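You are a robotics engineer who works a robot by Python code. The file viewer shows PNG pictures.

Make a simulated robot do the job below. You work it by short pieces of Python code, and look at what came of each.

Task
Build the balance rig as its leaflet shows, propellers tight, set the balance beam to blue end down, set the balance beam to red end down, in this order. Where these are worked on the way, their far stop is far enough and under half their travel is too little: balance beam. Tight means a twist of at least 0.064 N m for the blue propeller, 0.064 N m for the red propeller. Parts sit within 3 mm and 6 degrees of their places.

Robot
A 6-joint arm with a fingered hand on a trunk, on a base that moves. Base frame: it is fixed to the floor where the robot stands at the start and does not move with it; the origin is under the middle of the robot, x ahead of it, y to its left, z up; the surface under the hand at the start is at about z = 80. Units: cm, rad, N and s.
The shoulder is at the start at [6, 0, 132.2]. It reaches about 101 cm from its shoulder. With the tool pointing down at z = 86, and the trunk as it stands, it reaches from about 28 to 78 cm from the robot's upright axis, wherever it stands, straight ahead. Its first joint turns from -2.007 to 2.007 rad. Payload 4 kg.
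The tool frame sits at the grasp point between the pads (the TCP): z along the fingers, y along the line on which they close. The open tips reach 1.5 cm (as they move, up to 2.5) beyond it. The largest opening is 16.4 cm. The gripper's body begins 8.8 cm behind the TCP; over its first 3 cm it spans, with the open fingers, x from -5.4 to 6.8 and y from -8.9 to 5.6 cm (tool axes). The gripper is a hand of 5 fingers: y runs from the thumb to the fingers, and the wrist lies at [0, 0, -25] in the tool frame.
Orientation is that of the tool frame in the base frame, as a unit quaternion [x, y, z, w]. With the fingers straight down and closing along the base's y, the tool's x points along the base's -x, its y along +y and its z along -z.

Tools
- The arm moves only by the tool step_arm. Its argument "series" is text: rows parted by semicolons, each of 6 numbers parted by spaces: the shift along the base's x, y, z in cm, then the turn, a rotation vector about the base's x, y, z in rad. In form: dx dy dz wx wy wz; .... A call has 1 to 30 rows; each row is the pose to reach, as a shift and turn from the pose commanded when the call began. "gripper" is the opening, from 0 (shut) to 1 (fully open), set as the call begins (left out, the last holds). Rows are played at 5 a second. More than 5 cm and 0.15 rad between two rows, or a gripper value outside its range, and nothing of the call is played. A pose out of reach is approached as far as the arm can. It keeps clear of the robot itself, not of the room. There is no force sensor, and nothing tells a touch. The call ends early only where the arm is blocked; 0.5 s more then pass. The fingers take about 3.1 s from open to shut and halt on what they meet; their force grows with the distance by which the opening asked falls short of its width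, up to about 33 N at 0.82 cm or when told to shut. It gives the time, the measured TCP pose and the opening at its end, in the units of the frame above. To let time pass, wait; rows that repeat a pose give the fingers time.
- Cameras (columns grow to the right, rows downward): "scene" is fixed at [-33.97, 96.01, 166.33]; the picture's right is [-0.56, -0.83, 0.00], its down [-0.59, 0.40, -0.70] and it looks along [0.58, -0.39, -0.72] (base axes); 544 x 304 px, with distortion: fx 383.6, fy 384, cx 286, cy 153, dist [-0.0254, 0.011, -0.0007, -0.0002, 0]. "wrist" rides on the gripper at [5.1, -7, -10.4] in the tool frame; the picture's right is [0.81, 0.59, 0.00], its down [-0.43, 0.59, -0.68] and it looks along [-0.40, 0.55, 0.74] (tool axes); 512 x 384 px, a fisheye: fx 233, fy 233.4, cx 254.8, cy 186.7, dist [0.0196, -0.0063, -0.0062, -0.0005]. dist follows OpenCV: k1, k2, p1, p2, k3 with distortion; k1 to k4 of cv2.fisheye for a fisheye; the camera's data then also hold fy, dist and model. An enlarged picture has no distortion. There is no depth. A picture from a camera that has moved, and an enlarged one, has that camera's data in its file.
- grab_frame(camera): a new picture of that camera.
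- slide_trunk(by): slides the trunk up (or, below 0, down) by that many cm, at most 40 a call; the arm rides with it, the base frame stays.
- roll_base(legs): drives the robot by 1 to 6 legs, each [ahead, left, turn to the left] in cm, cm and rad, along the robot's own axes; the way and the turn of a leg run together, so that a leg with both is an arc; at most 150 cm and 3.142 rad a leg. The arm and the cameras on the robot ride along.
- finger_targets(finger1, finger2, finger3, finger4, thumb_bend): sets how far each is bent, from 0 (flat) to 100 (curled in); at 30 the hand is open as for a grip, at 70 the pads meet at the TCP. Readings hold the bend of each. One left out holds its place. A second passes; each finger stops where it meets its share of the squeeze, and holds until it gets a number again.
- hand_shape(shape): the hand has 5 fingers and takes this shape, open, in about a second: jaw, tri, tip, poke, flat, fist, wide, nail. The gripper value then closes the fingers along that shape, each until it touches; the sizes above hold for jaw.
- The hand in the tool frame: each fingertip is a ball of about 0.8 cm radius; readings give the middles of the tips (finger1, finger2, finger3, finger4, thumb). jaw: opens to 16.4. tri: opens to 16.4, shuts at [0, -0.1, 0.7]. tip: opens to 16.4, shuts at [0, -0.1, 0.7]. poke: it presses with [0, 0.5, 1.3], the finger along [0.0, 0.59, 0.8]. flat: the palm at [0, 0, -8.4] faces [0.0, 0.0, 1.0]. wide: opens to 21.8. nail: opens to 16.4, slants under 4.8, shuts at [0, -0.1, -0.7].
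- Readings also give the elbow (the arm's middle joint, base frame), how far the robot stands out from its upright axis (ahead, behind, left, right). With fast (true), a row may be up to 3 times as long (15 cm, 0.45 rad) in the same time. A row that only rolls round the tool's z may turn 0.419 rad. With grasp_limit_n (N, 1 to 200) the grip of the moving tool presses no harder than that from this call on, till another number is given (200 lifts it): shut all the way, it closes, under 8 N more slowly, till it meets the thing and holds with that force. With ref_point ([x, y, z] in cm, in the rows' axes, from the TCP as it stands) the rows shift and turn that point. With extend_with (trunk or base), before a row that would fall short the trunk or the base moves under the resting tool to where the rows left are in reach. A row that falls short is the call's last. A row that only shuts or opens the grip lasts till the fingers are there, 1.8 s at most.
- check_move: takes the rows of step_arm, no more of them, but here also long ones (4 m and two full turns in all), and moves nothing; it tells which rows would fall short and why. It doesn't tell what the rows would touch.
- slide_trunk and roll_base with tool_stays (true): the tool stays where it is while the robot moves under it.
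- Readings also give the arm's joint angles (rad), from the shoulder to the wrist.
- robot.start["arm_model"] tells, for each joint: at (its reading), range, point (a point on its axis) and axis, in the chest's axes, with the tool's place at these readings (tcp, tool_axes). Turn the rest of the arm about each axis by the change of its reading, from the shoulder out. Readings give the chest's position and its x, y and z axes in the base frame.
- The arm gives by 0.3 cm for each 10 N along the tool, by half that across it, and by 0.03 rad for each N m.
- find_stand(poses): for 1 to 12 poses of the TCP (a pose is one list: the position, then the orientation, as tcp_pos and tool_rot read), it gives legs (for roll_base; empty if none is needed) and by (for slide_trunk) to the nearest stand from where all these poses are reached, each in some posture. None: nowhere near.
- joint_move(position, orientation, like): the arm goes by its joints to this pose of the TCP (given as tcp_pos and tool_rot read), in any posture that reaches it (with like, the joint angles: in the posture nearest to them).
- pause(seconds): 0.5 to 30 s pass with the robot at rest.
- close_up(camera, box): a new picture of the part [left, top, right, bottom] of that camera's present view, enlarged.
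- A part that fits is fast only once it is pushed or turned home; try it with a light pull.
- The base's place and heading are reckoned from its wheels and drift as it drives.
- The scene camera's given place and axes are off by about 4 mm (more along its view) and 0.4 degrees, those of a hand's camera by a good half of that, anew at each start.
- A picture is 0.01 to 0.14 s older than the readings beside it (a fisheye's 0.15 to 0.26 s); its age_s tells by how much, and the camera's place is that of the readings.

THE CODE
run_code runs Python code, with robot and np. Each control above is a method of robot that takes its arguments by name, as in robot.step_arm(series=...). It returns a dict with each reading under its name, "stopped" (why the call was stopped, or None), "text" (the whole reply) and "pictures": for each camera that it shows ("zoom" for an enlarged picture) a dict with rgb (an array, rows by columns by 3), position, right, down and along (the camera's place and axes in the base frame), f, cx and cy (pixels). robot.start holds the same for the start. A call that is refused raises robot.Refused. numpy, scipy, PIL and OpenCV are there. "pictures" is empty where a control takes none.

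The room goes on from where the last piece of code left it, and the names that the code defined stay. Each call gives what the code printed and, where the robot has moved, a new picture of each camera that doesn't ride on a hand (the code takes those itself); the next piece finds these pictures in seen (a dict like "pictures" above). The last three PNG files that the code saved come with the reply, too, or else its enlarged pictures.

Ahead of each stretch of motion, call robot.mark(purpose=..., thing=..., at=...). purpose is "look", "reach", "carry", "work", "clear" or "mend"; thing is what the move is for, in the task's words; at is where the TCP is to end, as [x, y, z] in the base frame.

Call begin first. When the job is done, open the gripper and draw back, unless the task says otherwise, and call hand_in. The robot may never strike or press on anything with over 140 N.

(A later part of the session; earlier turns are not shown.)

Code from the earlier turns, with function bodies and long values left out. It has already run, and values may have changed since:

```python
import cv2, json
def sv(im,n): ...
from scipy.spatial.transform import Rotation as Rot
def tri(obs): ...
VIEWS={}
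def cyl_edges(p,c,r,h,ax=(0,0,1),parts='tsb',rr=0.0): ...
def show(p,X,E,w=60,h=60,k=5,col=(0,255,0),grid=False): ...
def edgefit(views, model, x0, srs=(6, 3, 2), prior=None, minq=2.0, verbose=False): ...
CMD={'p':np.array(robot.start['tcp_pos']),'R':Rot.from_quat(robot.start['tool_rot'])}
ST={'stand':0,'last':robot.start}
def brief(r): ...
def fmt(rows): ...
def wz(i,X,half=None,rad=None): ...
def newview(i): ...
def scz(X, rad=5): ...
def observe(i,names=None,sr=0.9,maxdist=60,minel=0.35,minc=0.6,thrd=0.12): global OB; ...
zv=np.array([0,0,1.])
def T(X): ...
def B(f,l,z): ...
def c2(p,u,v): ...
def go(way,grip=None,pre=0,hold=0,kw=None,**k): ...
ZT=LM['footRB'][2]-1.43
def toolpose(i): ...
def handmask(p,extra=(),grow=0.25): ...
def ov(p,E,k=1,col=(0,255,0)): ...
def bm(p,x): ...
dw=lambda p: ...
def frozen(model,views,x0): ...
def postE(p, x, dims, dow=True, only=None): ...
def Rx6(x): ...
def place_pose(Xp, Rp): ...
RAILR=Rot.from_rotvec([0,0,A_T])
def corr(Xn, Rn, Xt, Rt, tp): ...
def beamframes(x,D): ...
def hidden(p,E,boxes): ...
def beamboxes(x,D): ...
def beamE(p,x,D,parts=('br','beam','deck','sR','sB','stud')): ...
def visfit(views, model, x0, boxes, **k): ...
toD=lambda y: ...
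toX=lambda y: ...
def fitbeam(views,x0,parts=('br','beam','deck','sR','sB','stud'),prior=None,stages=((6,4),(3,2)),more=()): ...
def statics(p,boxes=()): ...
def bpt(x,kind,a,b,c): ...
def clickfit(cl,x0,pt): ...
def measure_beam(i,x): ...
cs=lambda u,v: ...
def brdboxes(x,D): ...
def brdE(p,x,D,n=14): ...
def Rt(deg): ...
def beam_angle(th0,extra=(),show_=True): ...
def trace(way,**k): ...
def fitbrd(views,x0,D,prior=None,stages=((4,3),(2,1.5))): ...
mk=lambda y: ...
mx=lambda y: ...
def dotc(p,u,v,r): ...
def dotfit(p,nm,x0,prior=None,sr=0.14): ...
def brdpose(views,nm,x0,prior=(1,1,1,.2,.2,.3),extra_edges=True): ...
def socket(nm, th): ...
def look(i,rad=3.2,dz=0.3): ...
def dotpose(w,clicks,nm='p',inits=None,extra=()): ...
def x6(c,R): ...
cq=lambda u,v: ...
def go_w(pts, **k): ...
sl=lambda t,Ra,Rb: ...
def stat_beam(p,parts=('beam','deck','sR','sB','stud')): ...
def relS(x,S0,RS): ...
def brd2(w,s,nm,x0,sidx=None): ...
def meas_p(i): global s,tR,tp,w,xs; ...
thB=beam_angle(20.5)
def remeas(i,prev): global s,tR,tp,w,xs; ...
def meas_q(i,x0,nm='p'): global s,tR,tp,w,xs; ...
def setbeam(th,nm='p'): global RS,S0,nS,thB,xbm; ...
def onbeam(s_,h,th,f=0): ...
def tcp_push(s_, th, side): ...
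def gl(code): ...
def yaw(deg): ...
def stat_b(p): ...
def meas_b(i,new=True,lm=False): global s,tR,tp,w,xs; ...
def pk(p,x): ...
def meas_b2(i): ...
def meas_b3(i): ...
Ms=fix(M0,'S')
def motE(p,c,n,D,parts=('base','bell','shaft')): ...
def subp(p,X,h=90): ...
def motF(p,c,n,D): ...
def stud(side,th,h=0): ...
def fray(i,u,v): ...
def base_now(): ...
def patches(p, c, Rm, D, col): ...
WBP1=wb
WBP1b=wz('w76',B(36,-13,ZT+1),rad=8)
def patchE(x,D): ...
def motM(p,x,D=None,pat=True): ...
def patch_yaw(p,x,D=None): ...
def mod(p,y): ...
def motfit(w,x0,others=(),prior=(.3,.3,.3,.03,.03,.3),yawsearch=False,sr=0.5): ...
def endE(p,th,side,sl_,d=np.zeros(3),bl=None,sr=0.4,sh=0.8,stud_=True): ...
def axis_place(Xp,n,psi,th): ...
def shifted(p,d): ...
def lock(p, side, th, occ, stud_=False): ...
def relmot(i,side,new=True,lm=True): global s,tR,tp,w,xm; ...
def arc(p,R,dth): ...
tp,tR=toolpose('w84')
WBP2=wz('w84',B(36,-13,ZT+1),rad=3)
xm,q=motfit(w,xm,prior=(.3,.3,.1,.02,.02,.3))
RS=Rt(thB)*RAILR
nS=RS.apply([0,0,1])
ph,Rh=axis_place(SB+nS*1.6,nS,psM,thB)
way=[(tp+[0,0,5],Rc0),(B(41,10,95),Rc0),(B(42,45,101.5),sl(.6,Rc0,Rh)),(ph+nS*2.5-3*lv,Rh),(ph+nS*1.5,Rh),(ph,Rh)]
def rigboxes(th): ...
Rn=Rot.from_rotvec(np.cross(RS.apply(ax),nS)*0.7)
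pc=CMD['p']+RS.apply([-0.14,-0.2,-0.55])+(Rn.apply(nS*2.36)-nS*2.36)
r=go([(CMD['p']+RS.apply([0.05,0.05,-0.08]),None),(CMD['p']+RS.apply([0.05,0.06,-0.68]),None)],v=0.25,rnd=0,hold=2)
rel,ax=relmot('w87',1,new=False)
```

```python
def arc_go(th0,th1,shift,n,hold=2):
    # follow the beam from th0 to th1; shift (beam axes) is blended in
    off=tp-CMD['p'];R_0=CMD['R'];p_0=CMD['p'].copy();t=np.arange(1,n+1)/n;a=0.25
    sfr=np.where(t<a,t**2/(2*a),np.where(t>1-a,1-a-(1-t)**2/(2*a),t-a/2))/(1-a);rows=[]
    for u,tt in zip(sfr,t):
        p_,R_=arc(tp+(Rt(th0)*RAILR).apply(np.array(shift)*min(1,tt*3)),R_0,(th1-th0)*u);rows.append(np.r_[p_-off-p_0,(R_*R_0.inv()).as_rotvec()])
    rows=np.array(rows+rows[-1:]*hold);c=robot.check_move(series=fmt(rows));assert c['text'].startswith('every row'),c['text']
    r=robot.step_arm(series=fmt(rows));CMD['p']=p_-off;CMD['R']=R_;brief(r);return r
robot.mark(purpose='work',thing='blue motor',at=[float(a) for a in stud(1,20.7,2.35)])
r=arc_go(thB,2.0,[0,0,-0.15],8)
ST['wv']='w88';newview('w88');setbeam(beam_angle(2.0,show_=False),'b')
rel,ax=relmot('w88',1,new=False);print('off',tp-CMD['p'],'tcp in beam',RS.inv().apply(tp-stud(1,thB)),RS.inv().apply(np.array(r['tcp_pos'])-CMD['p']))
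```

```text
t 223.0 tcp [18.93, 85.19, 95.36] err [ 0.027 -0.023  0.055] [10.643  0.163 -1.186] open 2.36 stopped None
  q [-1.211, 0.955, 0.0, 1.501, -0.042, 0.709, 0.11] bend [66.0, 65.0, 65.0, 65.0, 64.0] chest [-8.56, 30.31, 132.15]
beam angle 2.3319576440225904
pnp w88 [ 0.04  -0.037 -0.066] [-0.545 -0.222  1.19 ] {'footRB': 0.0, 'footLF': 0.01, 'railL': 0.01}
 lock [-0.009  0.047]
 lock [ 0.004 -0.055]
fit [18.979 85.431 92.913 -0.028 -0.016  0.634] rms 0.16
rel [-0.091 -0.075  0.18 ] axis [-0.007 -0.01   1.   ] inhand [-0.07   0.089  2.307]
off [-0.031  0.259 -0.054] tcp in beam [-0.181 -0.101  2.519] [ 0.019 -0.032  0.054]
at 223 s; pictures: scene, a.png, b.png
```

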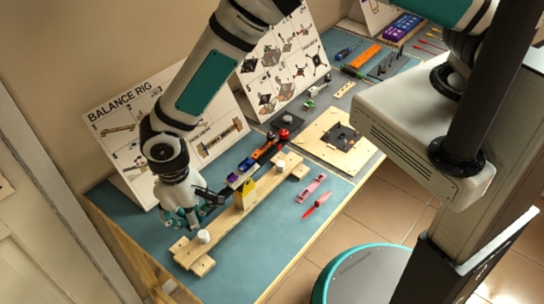

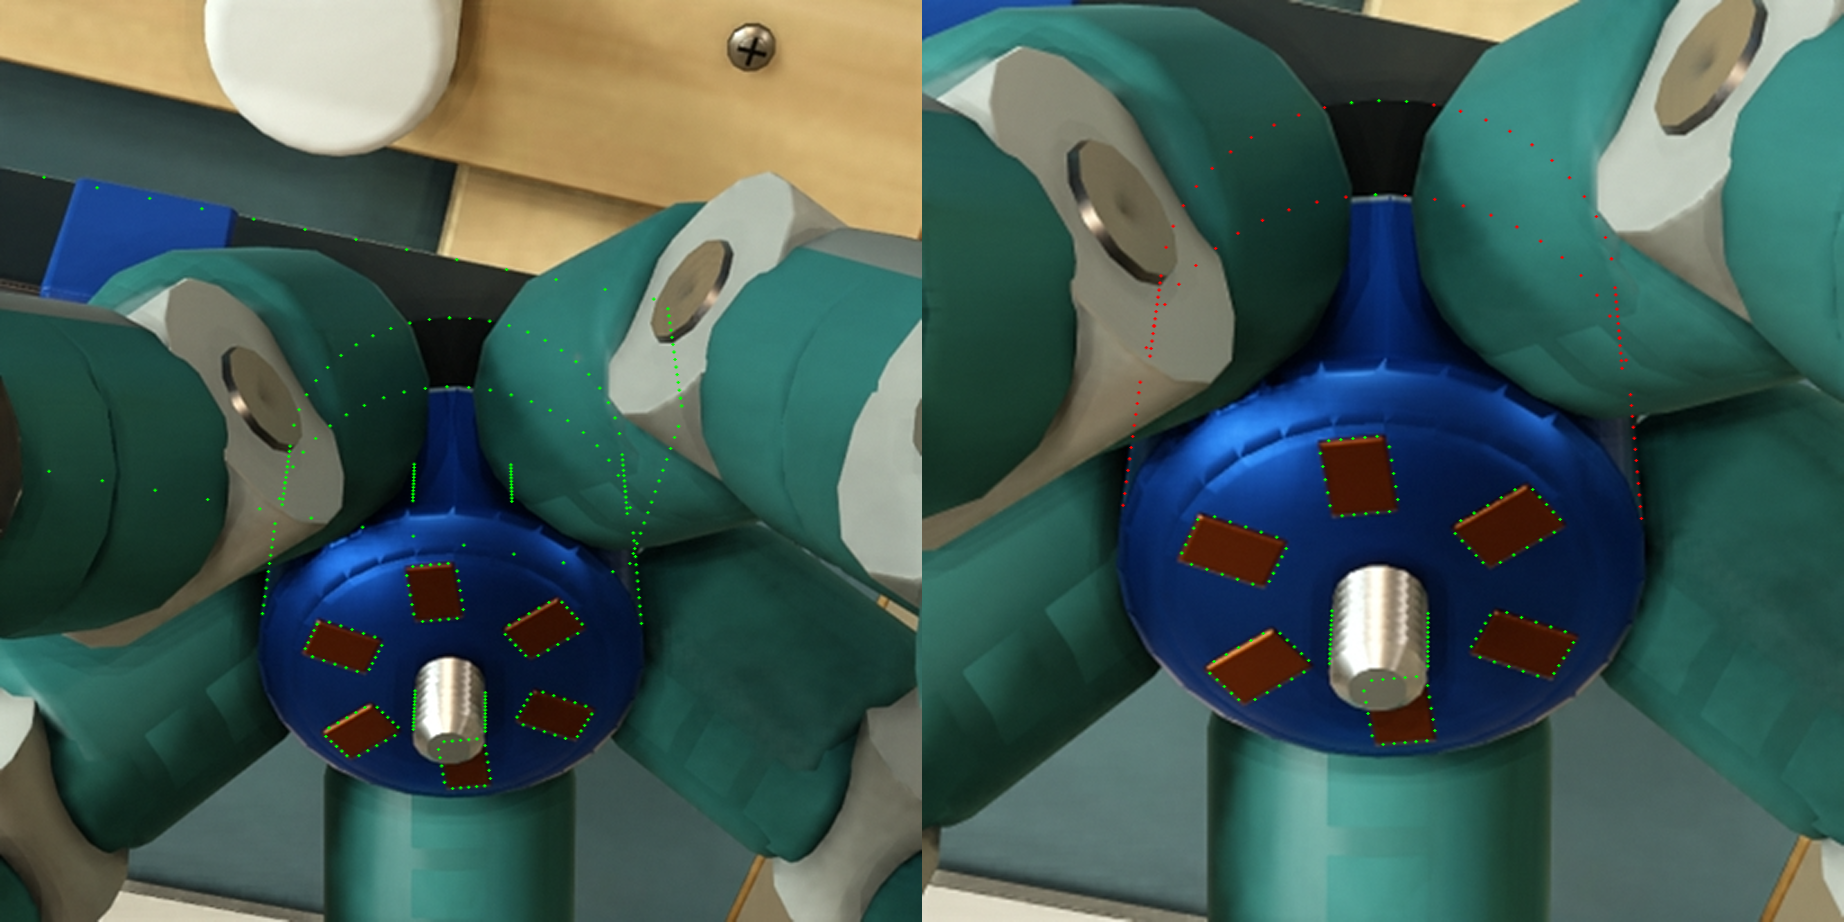

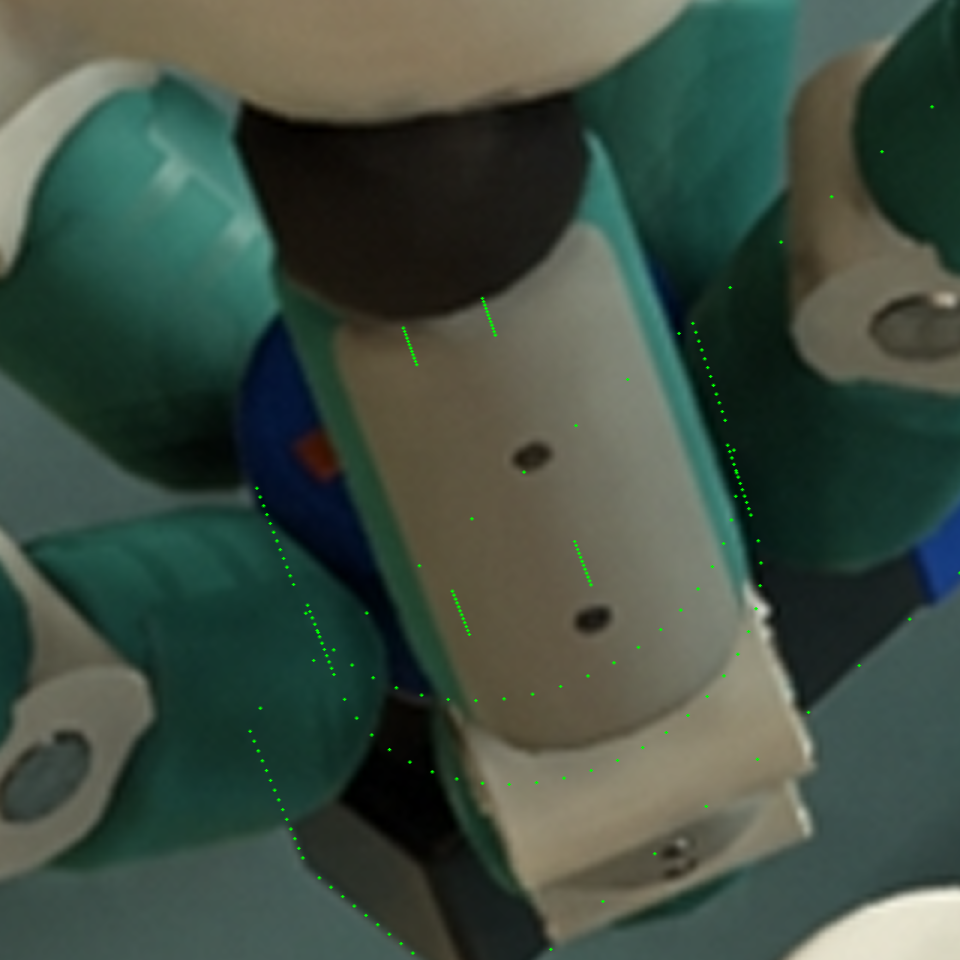

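```python
r=arc_go(thB,20.5,[0.07,0.05,0],7)
ST['wv']='w89';newview('w89');setbeam(beam_angle(20.5,show_=False),'b')
rel,ax=relmot('w89',1,new=False);print('off',tp-CMD['p'],'tcp in beam',RS.inv().apply(tp-stud(1,thB)),RS.inv().apply(np.array(r['tcp_pos'])-CMD['p']))
```

```text
t 224.9 tcp [19.02, 85.27, 89.97] err [ 0.066 -0.017  0.058] [ 3.066 -2.811 -2.105] open 2.36 stopped None
  q [-1.285, 1.262, 0.0, 1.087, -0.223, 1.107, 0.284] bend [66.0, 65.0, 65.0, 65.0, 64.0] chest [-8.58, 30.3, 132.15]
beam angle 20.03532776792878
pnp w89 [0.006 0.022 0.006] [-1.605 -0.67   1.473] {'footLF': 0.0, 'footRF': 0.01, 'jsL': 0.01}
 lock [ 0.004 -0.021]
 lock [0. 0.]
fit [19.223 84.799 87.73  -0.341 -0.104  0.634] rms 0.13
rel [-0.039 -0.048  0.109] axis [-0.002  0.007  1.   ] inhand [-0.042  0.066  2.283]
off [-0.056  0.245 -0.059] tcp in beam [-0.14  -0.029  2.377] [ 0.058 -0.053  0.042]
at 225 s; pictures: scene, a.png, b.png
```

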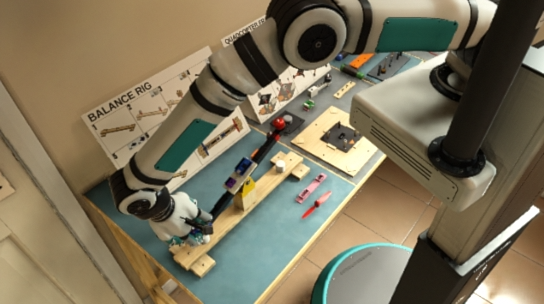

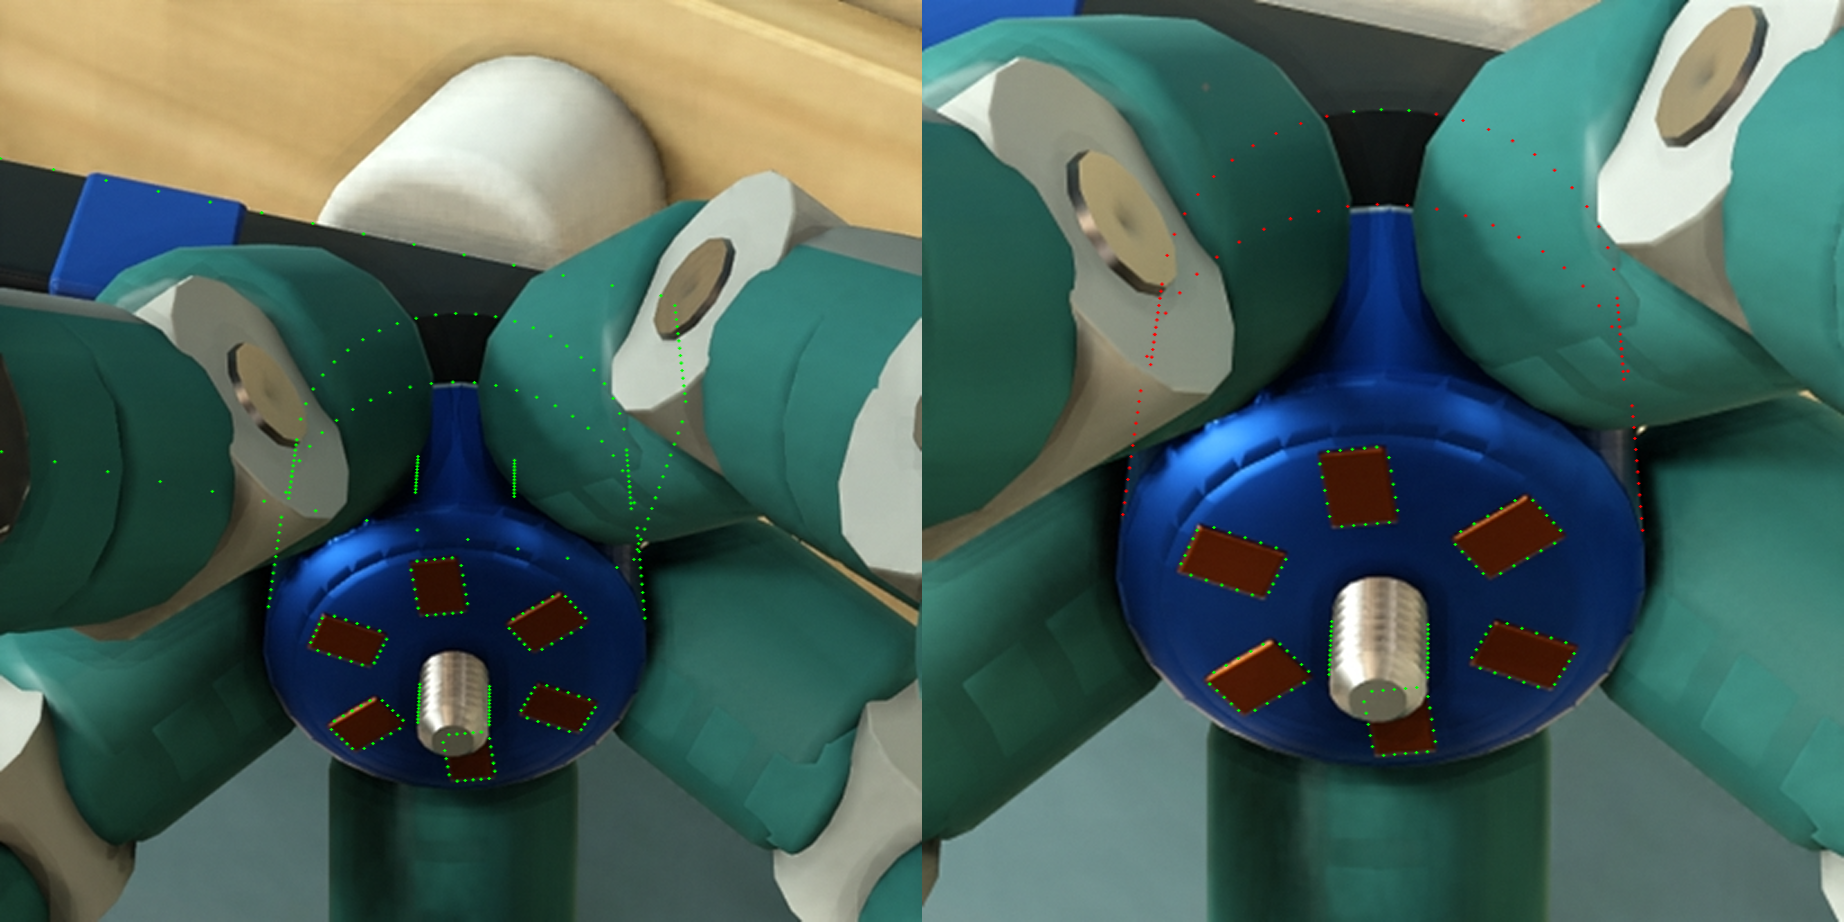

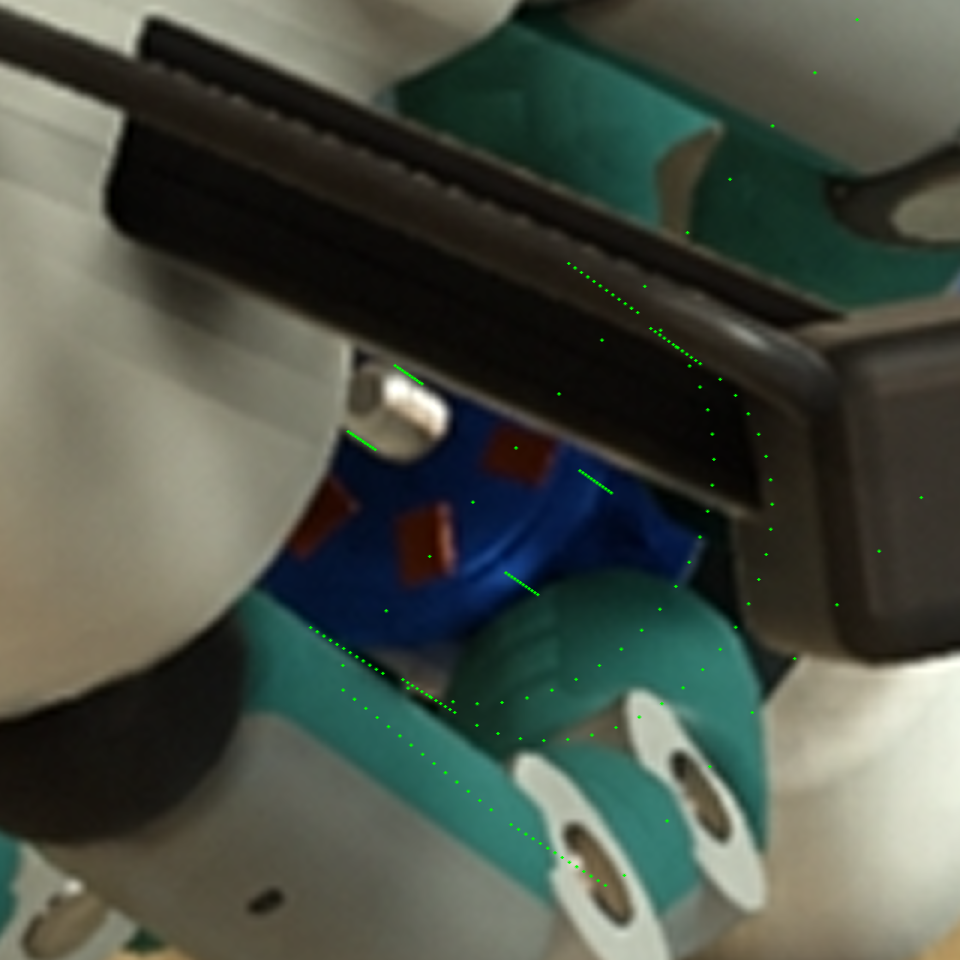

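```python
r=go([(CMD['p']+RS.apply([0.02,0.0,-0.7]),None)],v=0.3,hold=2);print(RS.inv().apply(np.array(r['tcp_pos'])-CMD['p']),r['fingertips'])
ST['wv']='w90';newview('w90');setbeam(beam_angle(20.3,show_=False),'b')
rel,ax=relmot('w90',1,new=False);print('tcp in beam',RS.inv().apply(tp-stud(1,thB)))
```

```text
t 226.2 tcp [19.02, 85.29, 89.95] err [-0.022  0.227  0.695] [ 7.512 -2.06  -3.982] open 2.37 stopped None
  q [-1.281, 1.264, 0.0, 1.087, -0.223, 1.098, 0.284] bend [66.0, 65.0, 65.0, 65.0, 64.0] chest [-8.73, 30.37, 132.28]
[ 0.044 -0.028  0.73 ] [[1.69, -0.5, 0.61], [1.14, 1.49, 0.55], [-1.12, 1.49, 0.54], [-1.83, -0.63, 0.56], [0.04, -1.8, 0.55]]
beam angle 20.221643722972953
pnp w90 [ 0.007 -0.127 -0.085] [-1.321  1.296  3.2  ] {'footLF': 0.01, 'footRF': 0.01, 'jsL': 0.01}
 lock [ 0.004 -0.021]
 lock [0. 0.]
fit [19.253 84.886 87.576 -0.318 -0.1    0.642] rms 0.22
rel [0.014 0.072 0.045] axis [-0.004 -0.02   1.   ] inhand [-0.01   0.102  2.262]
tcp in beam [-0.095  0.022  2.293]
at 226 s; pictures: scene, a.png, b.png
```

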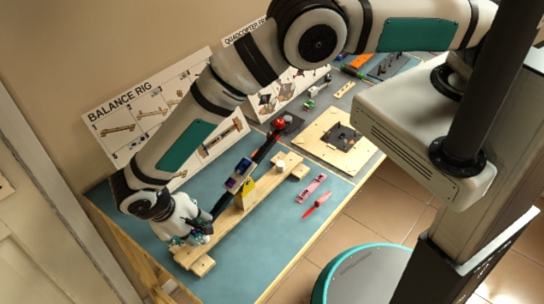

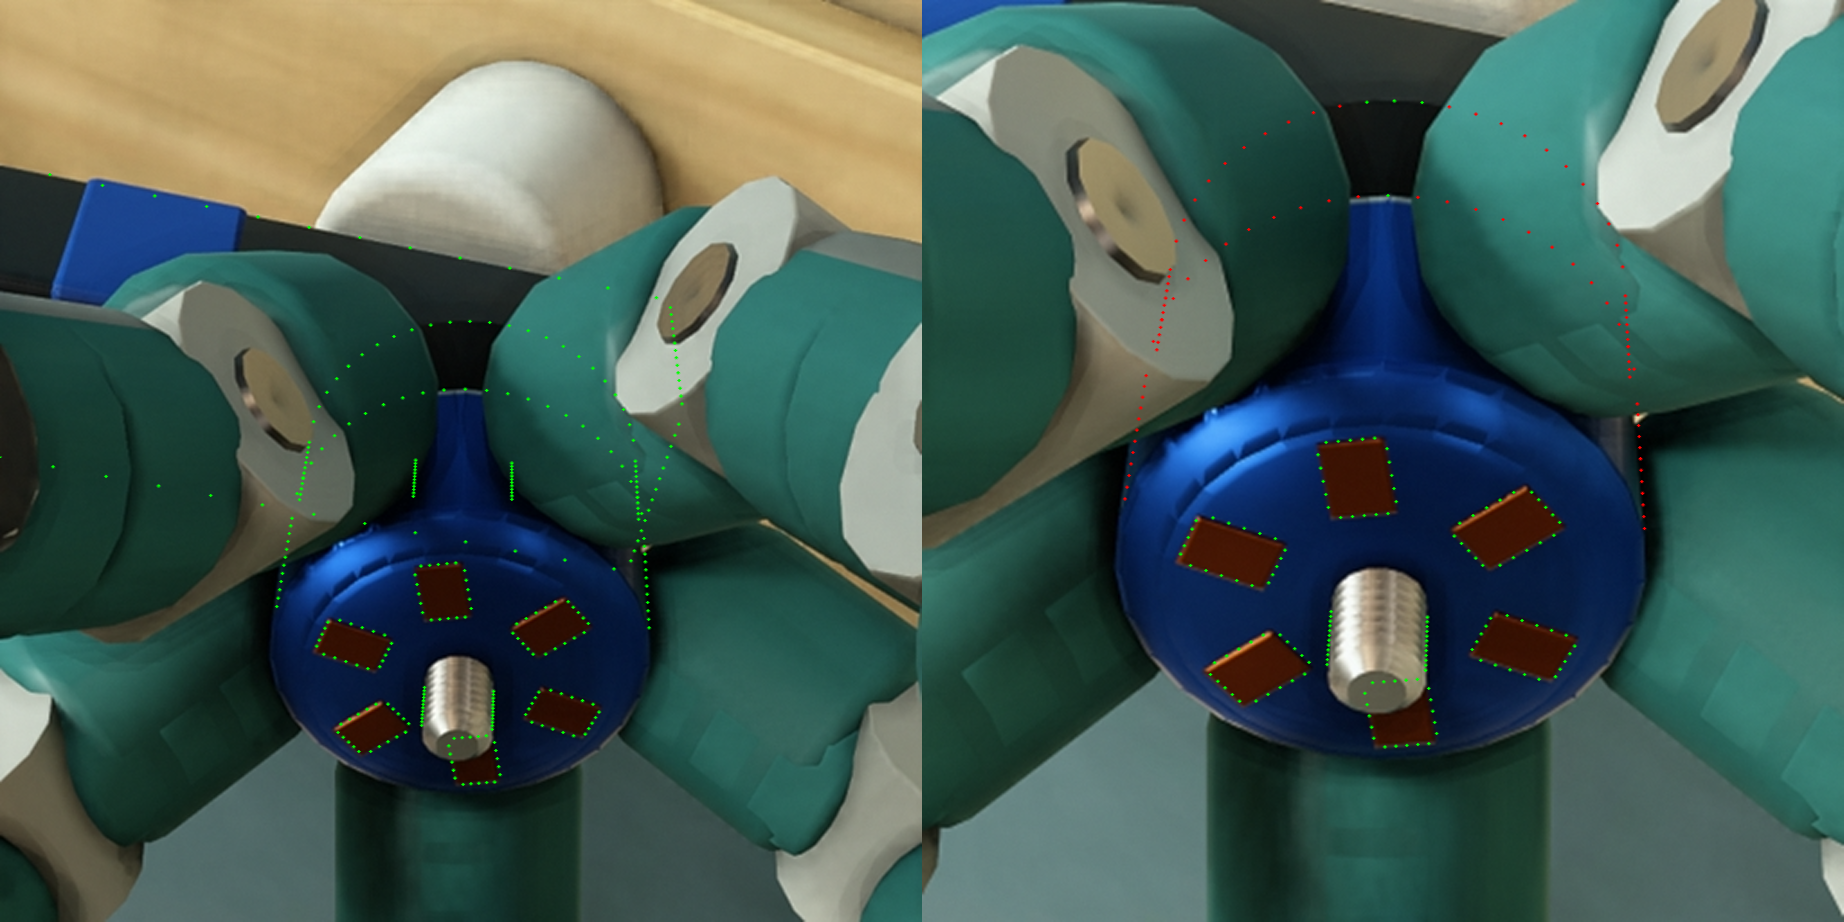

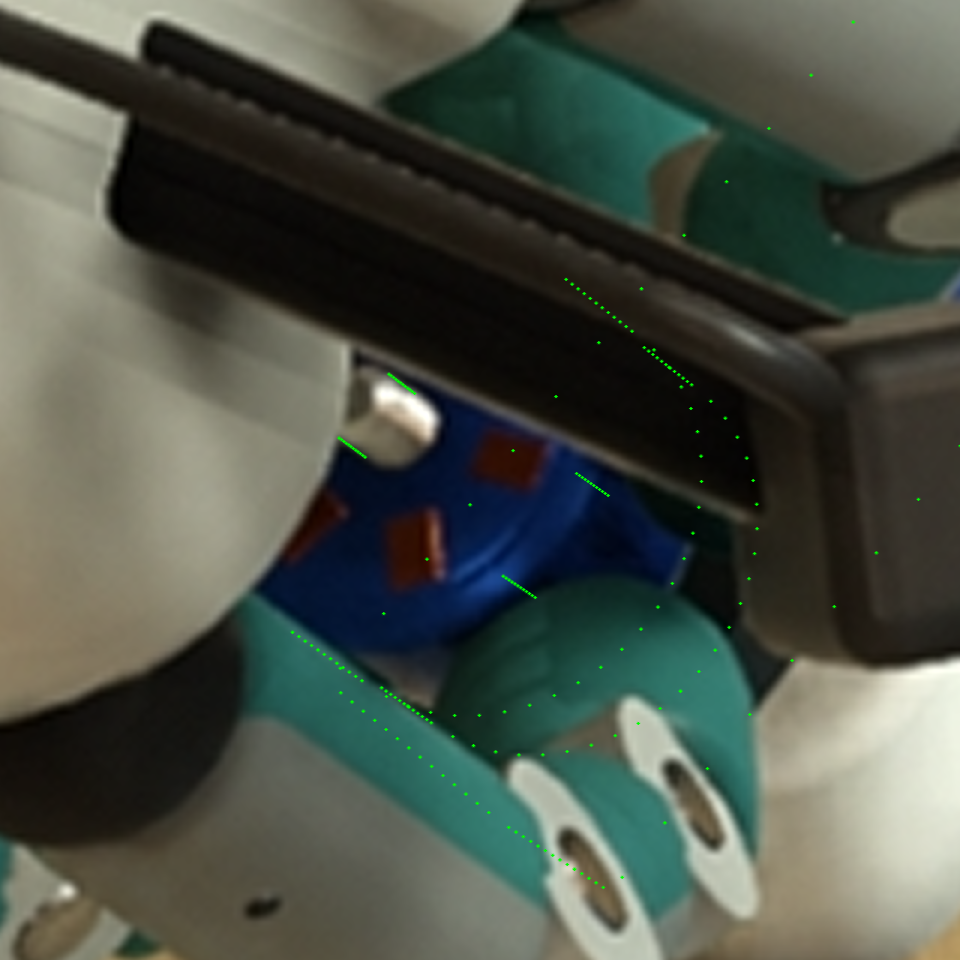

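```python
robot.mark(purpose='clear',thing='blue motor',at=[float(a) for a in CMD['p']+nS*4.5])
r=go([(CMD['p']+RS.apply([0,0.0,0.62]),None)],v=0.3)
r=go([(CMD['p']+RS.apply([0,0.0,4.0]),None)],grip=0.3,pre=3,v=1.8,hold=2)
ST['wv']='w91';newview('w91');observe('w91');setbeam(beam_angle(20.3,show_=False),'b');tp,tR=toolpose('w91')
SB=stud(1,thB);x0=np.r_[SB,x6(SB,RS)[3:5],xm[5]];w=handmask(wz('w91',SB+nS*1.6,rad=3.0),grow=.05);s=handmask(scz(SB+nS*1.5,2.5),grow=0)
xm,q=motfit(w,x0,others=[s],prior=(.3,.3,.3,.015,.015,.3));print(RS.inv().apply(xm[:3]-SB),RS.inv().apply(Rx6(xm).apply([0,0,1])))
sv(ov(q,motM(q,xm)+endE(q,thB,1,16.78,stud_=False),2),'a.png')
XBM=RS.inv()*Rx6(xm)
sv(np.hstack([cv2.resize(p_['rgb'],(900,900)) for p_ in(WBP1b,WBP2)]),'b.png')
pl=B(69,66,ZT+14);wl=wz('w85',B(68,58,ZT+16),rad=6)
if wl is not None: sv(cv2.resize(wl['rgb'][::-1,::-1],None,fx=2,fy=2,interpolation=cv2.INTER_CUBIC),'c.png')
```

```text
t 227.1 tcp [18.85, 85.31, 89.8] err [-0.13   0.042 -0.037] [ 6.017  0.286 -4.48 ] open 2.37 stopped None
  q [-1.283, 1.258, 0.0, 1.094, -0.223, 1.098, 0.284] bend [66.0, 65.0, 65.0, 65.0, 64.0] chest [-8.55, 30.26, 132.06]
t 229.8 tcp [18.51, 86.54, 93.63] err [-0.073 -0.052  0.04 ] [ 6.017  0.286 -4.48 ] open 4.94 stopped None
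  q [-1.295, 1.206, 0.0, 1.087, -0.213, 1.157, 0.279] bend [58.0, 58.0, 58.0, 58.0, 58.0] chest [-8.56, 30.21, 132.07]
pnp w91 [0.028 0.046 0.056] [ 1.305 -2.845  2.617] {'footLF': 0.01, 'footLB': 0.01, 'footRF': 0.02, 'jsL': 0.01}
beam angle 19.862908041009728
fit [19.234 84.813 87.686 -0.331 -0.109  0.637] rms 0.26
[-0.025 -0.02   0.021] [-0.009  0.002  1.   ]
at 230 s; pictures: scene, a.png, b.png, c.png
```

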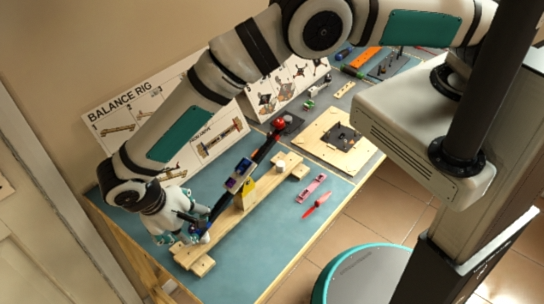

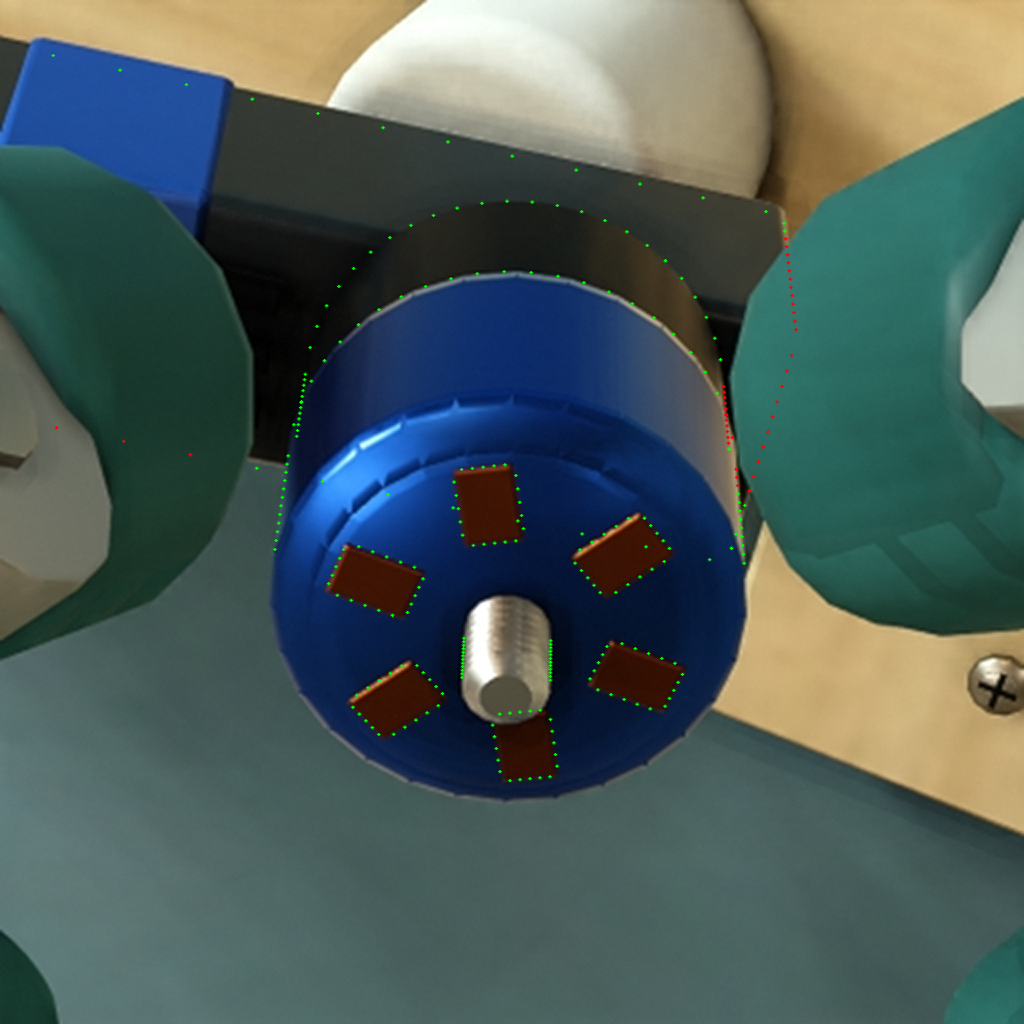

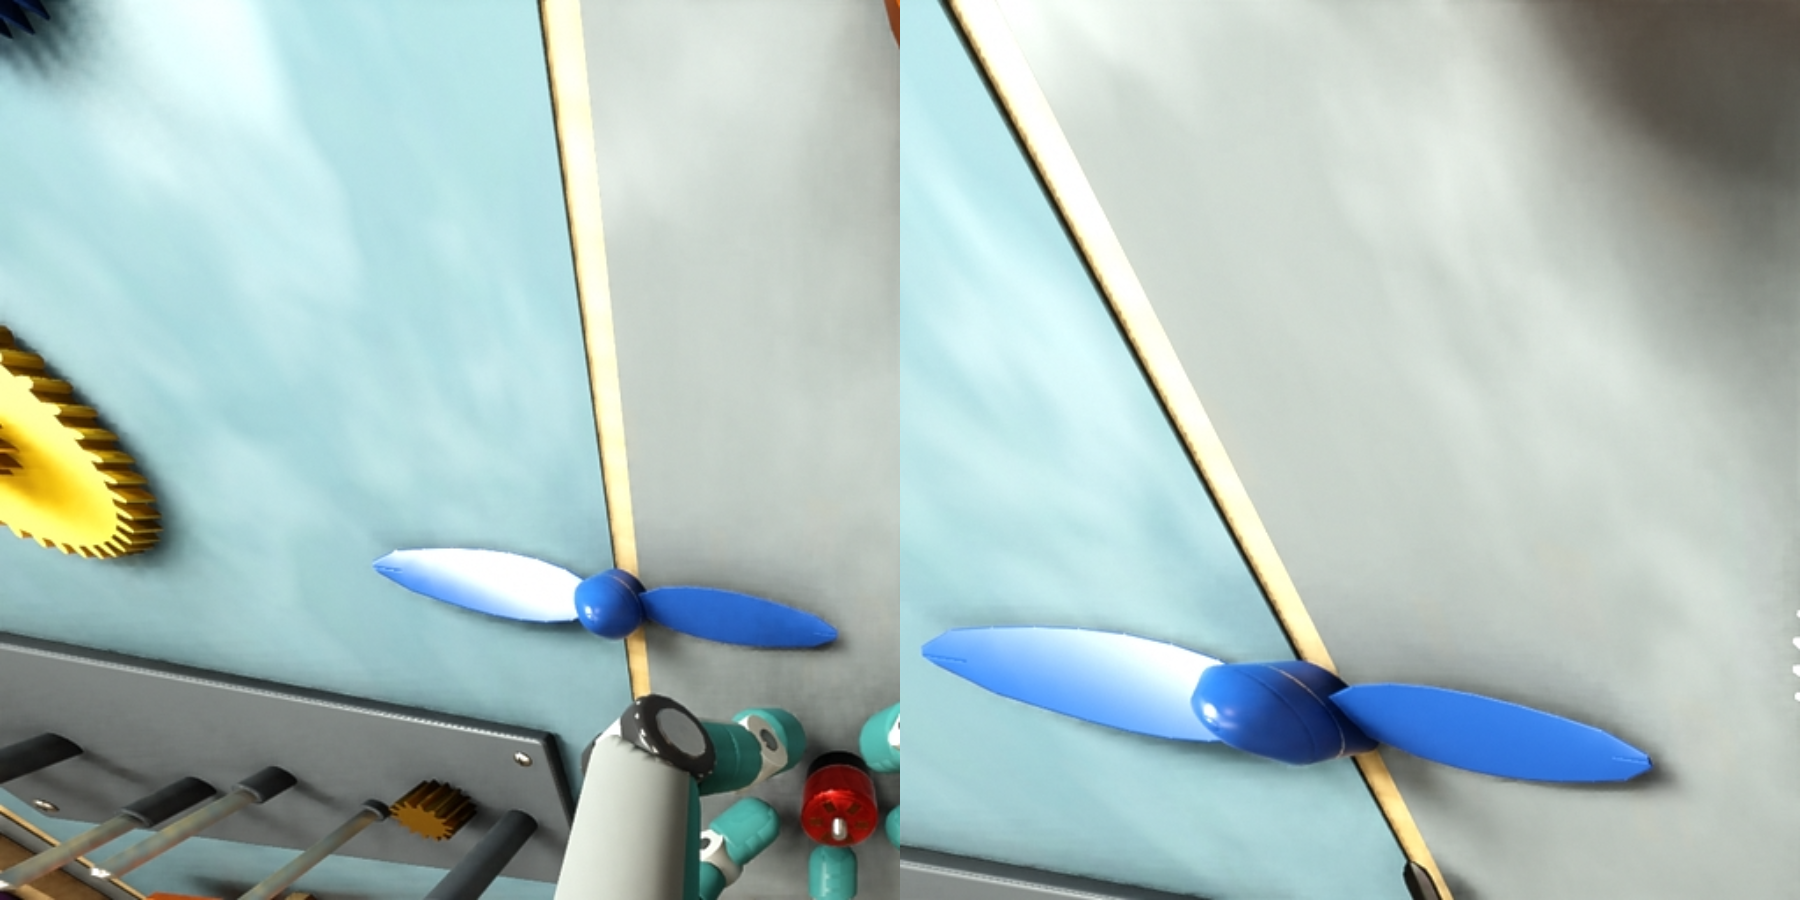

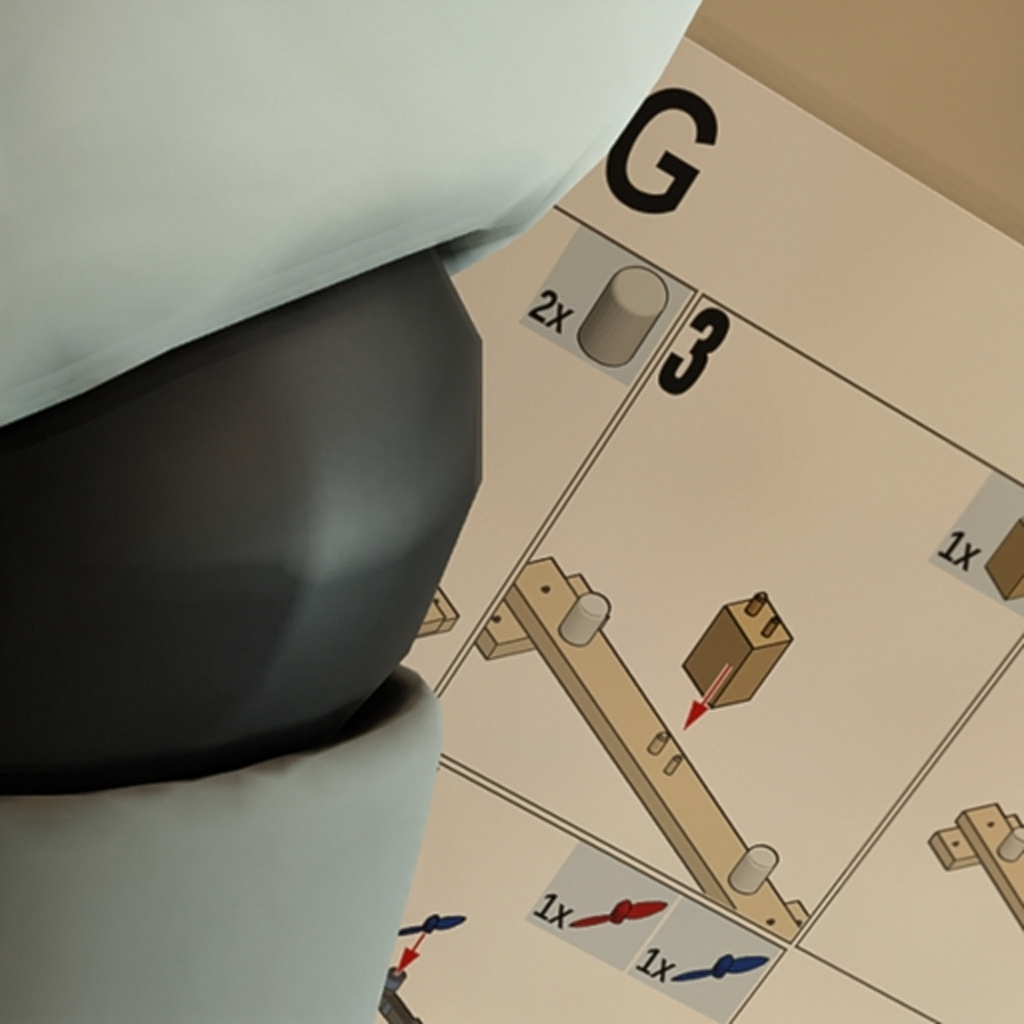

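```python
PD=dict(r=0.78,hs=0.75,hc=1.2,he=1.15,L=6.5,hb=0.4)
def domeE(p,c,n,D,m=24):
    n=np.asarray(n,float);e1=np.cross(n,[1,0,0.01]);e1/=np.linalg.norm(e1);A=np.stack([e1*D['r'],np.cross(n,e1)*D['r'],n*D['he']],1);o=c+n*D['hc']
    v=np.linalg.solve(A,np.array(p['position'])-o);d=np.linalg.norm(v);u=v/d;a=np.cross(u,[0,0,1.]);a/=np.linalg.norm(a);b=np.cross(a,u)
    t=np.linspace(0.05,np.pi-0.05,m)[:,None];P=u/d+np.sqrt(1-1/d**2)*(np.cos(t)*a+np.sin(t)*b)
    return [o+P@A.T]
def hubE(p,c,n,D,parts='dsbm'):
    E=[];c=np.asarray(c,float)
    if 'd' in parts: E+=domeE(p,c,n,D)
    if 's' in parts: E+=cyl_edges(p,c,D['r'],D['hc'],n,parts='s')
    if 'b' in parts: E+=cyl_edges(p,c,D['r'],D['hc'],n,parts='b')
    if 'm' in parts: E+=cyl_edges(p,c+n*D['hs'],D['r'],1,n,parts='b')
    return E
pb=B(36.1,-12.9,ZT);pr=B(28.3,46.8,ZT)
ap,e_=tri([(WBP1,*c2(WBP1,490,668)[1:]),(WBP2,(1212-900)*512/900,712*512/900)]);print(T(ap),e_)
t1,e1_=tri([(WBP1b,373*512/900,566*512/900),(WBP2,(922-900)*512/900,651*512/900)]);t2,e2_=tri([(WBP1b,838*512/900,635*512/900),(WBP2,(1653-900)*512/900,764*512/900)]);print(T(t1),T(t2),e1_,e2_,T((t1+t2)/2),np.linalg.norm(t1-t2))
pb=np.r_[((t1+t2)/2)[:2],ZT]
Sp_=subp(Ms,pb+[0,0,1]);V=[WBP1,WBP2,Sp_]
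y=edgefit(V,lambda p,y:hubE(p,np.array([y[0],y[1],y[6]]),zv,dict(PD,r=y[2],hs=y[3],hc=y[4],he=y[5]),'dsbm' if p is not Sp_ else 'dsb'),[*pb[:2],.78,.75,1.2,1.15,ZT],srs=(4,3,2,1),verbose=True,prior=[.3,.3,.1,.3,.2,.3,.05])
pb=np.array([y[0],y[1],y[6]]);PD.update(r=y[2],hs=y[3],hc=y[4],he=y[5]);print(T(pb),PD)
sv(np.hstack([show(p,pb+[0,0,1.1],hubE(p,pb,zv,PD),w=110,h=110,k=4) for p in V[:2]]),'a.png')
s=scz(pr+[0,0,1],2);yr=edgefit([s],lambda p,y:hubE(p,np.array([y[0],y[1],ZT]),zv,PD,'dsb'),pr[:2],srs=(6,4,2,1),verbose=True);pr=np.r_[yr,ZT];print(T(pr))
sv(np.hstack([show(Sp_,pb+[0,0,1.1],hubE(Sp_,pb,zv,PD),w=40,h=40,k=11),show(s,pr+[0,0,1.1],hubE(s,pr,zv,PD),w=40,h=40,k=11)]),'b.png')
```

```text
[ 35.965 -13.642  82.08 ] [0.103 0.103]
[ 36.537 -20.047  80.42 ] [35.494 -7.185 80.503] [0.033 0.033] [0.013 0.013] [ 36.015 -13.616  80.461] 12.905045549614258
fit [38.378 -2.64   0.737  0.77   1.063  1.083 80.031] rms 0.62
[ 35.995 -13.571  80.031] {'r': np.float64(0.7365616532366114), 'hs': np.float64(0.7698407602523347), 'hc': np.float64(1.0631233836541694), 'he': np.float64(1.0828340324148997), 'L': 6.5, 'hb': 0.4}
fit [13.5   52.746] rms 0.63
[28.106 46.631 80.026]
at 230 s; pictures: a.png, b.png
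```

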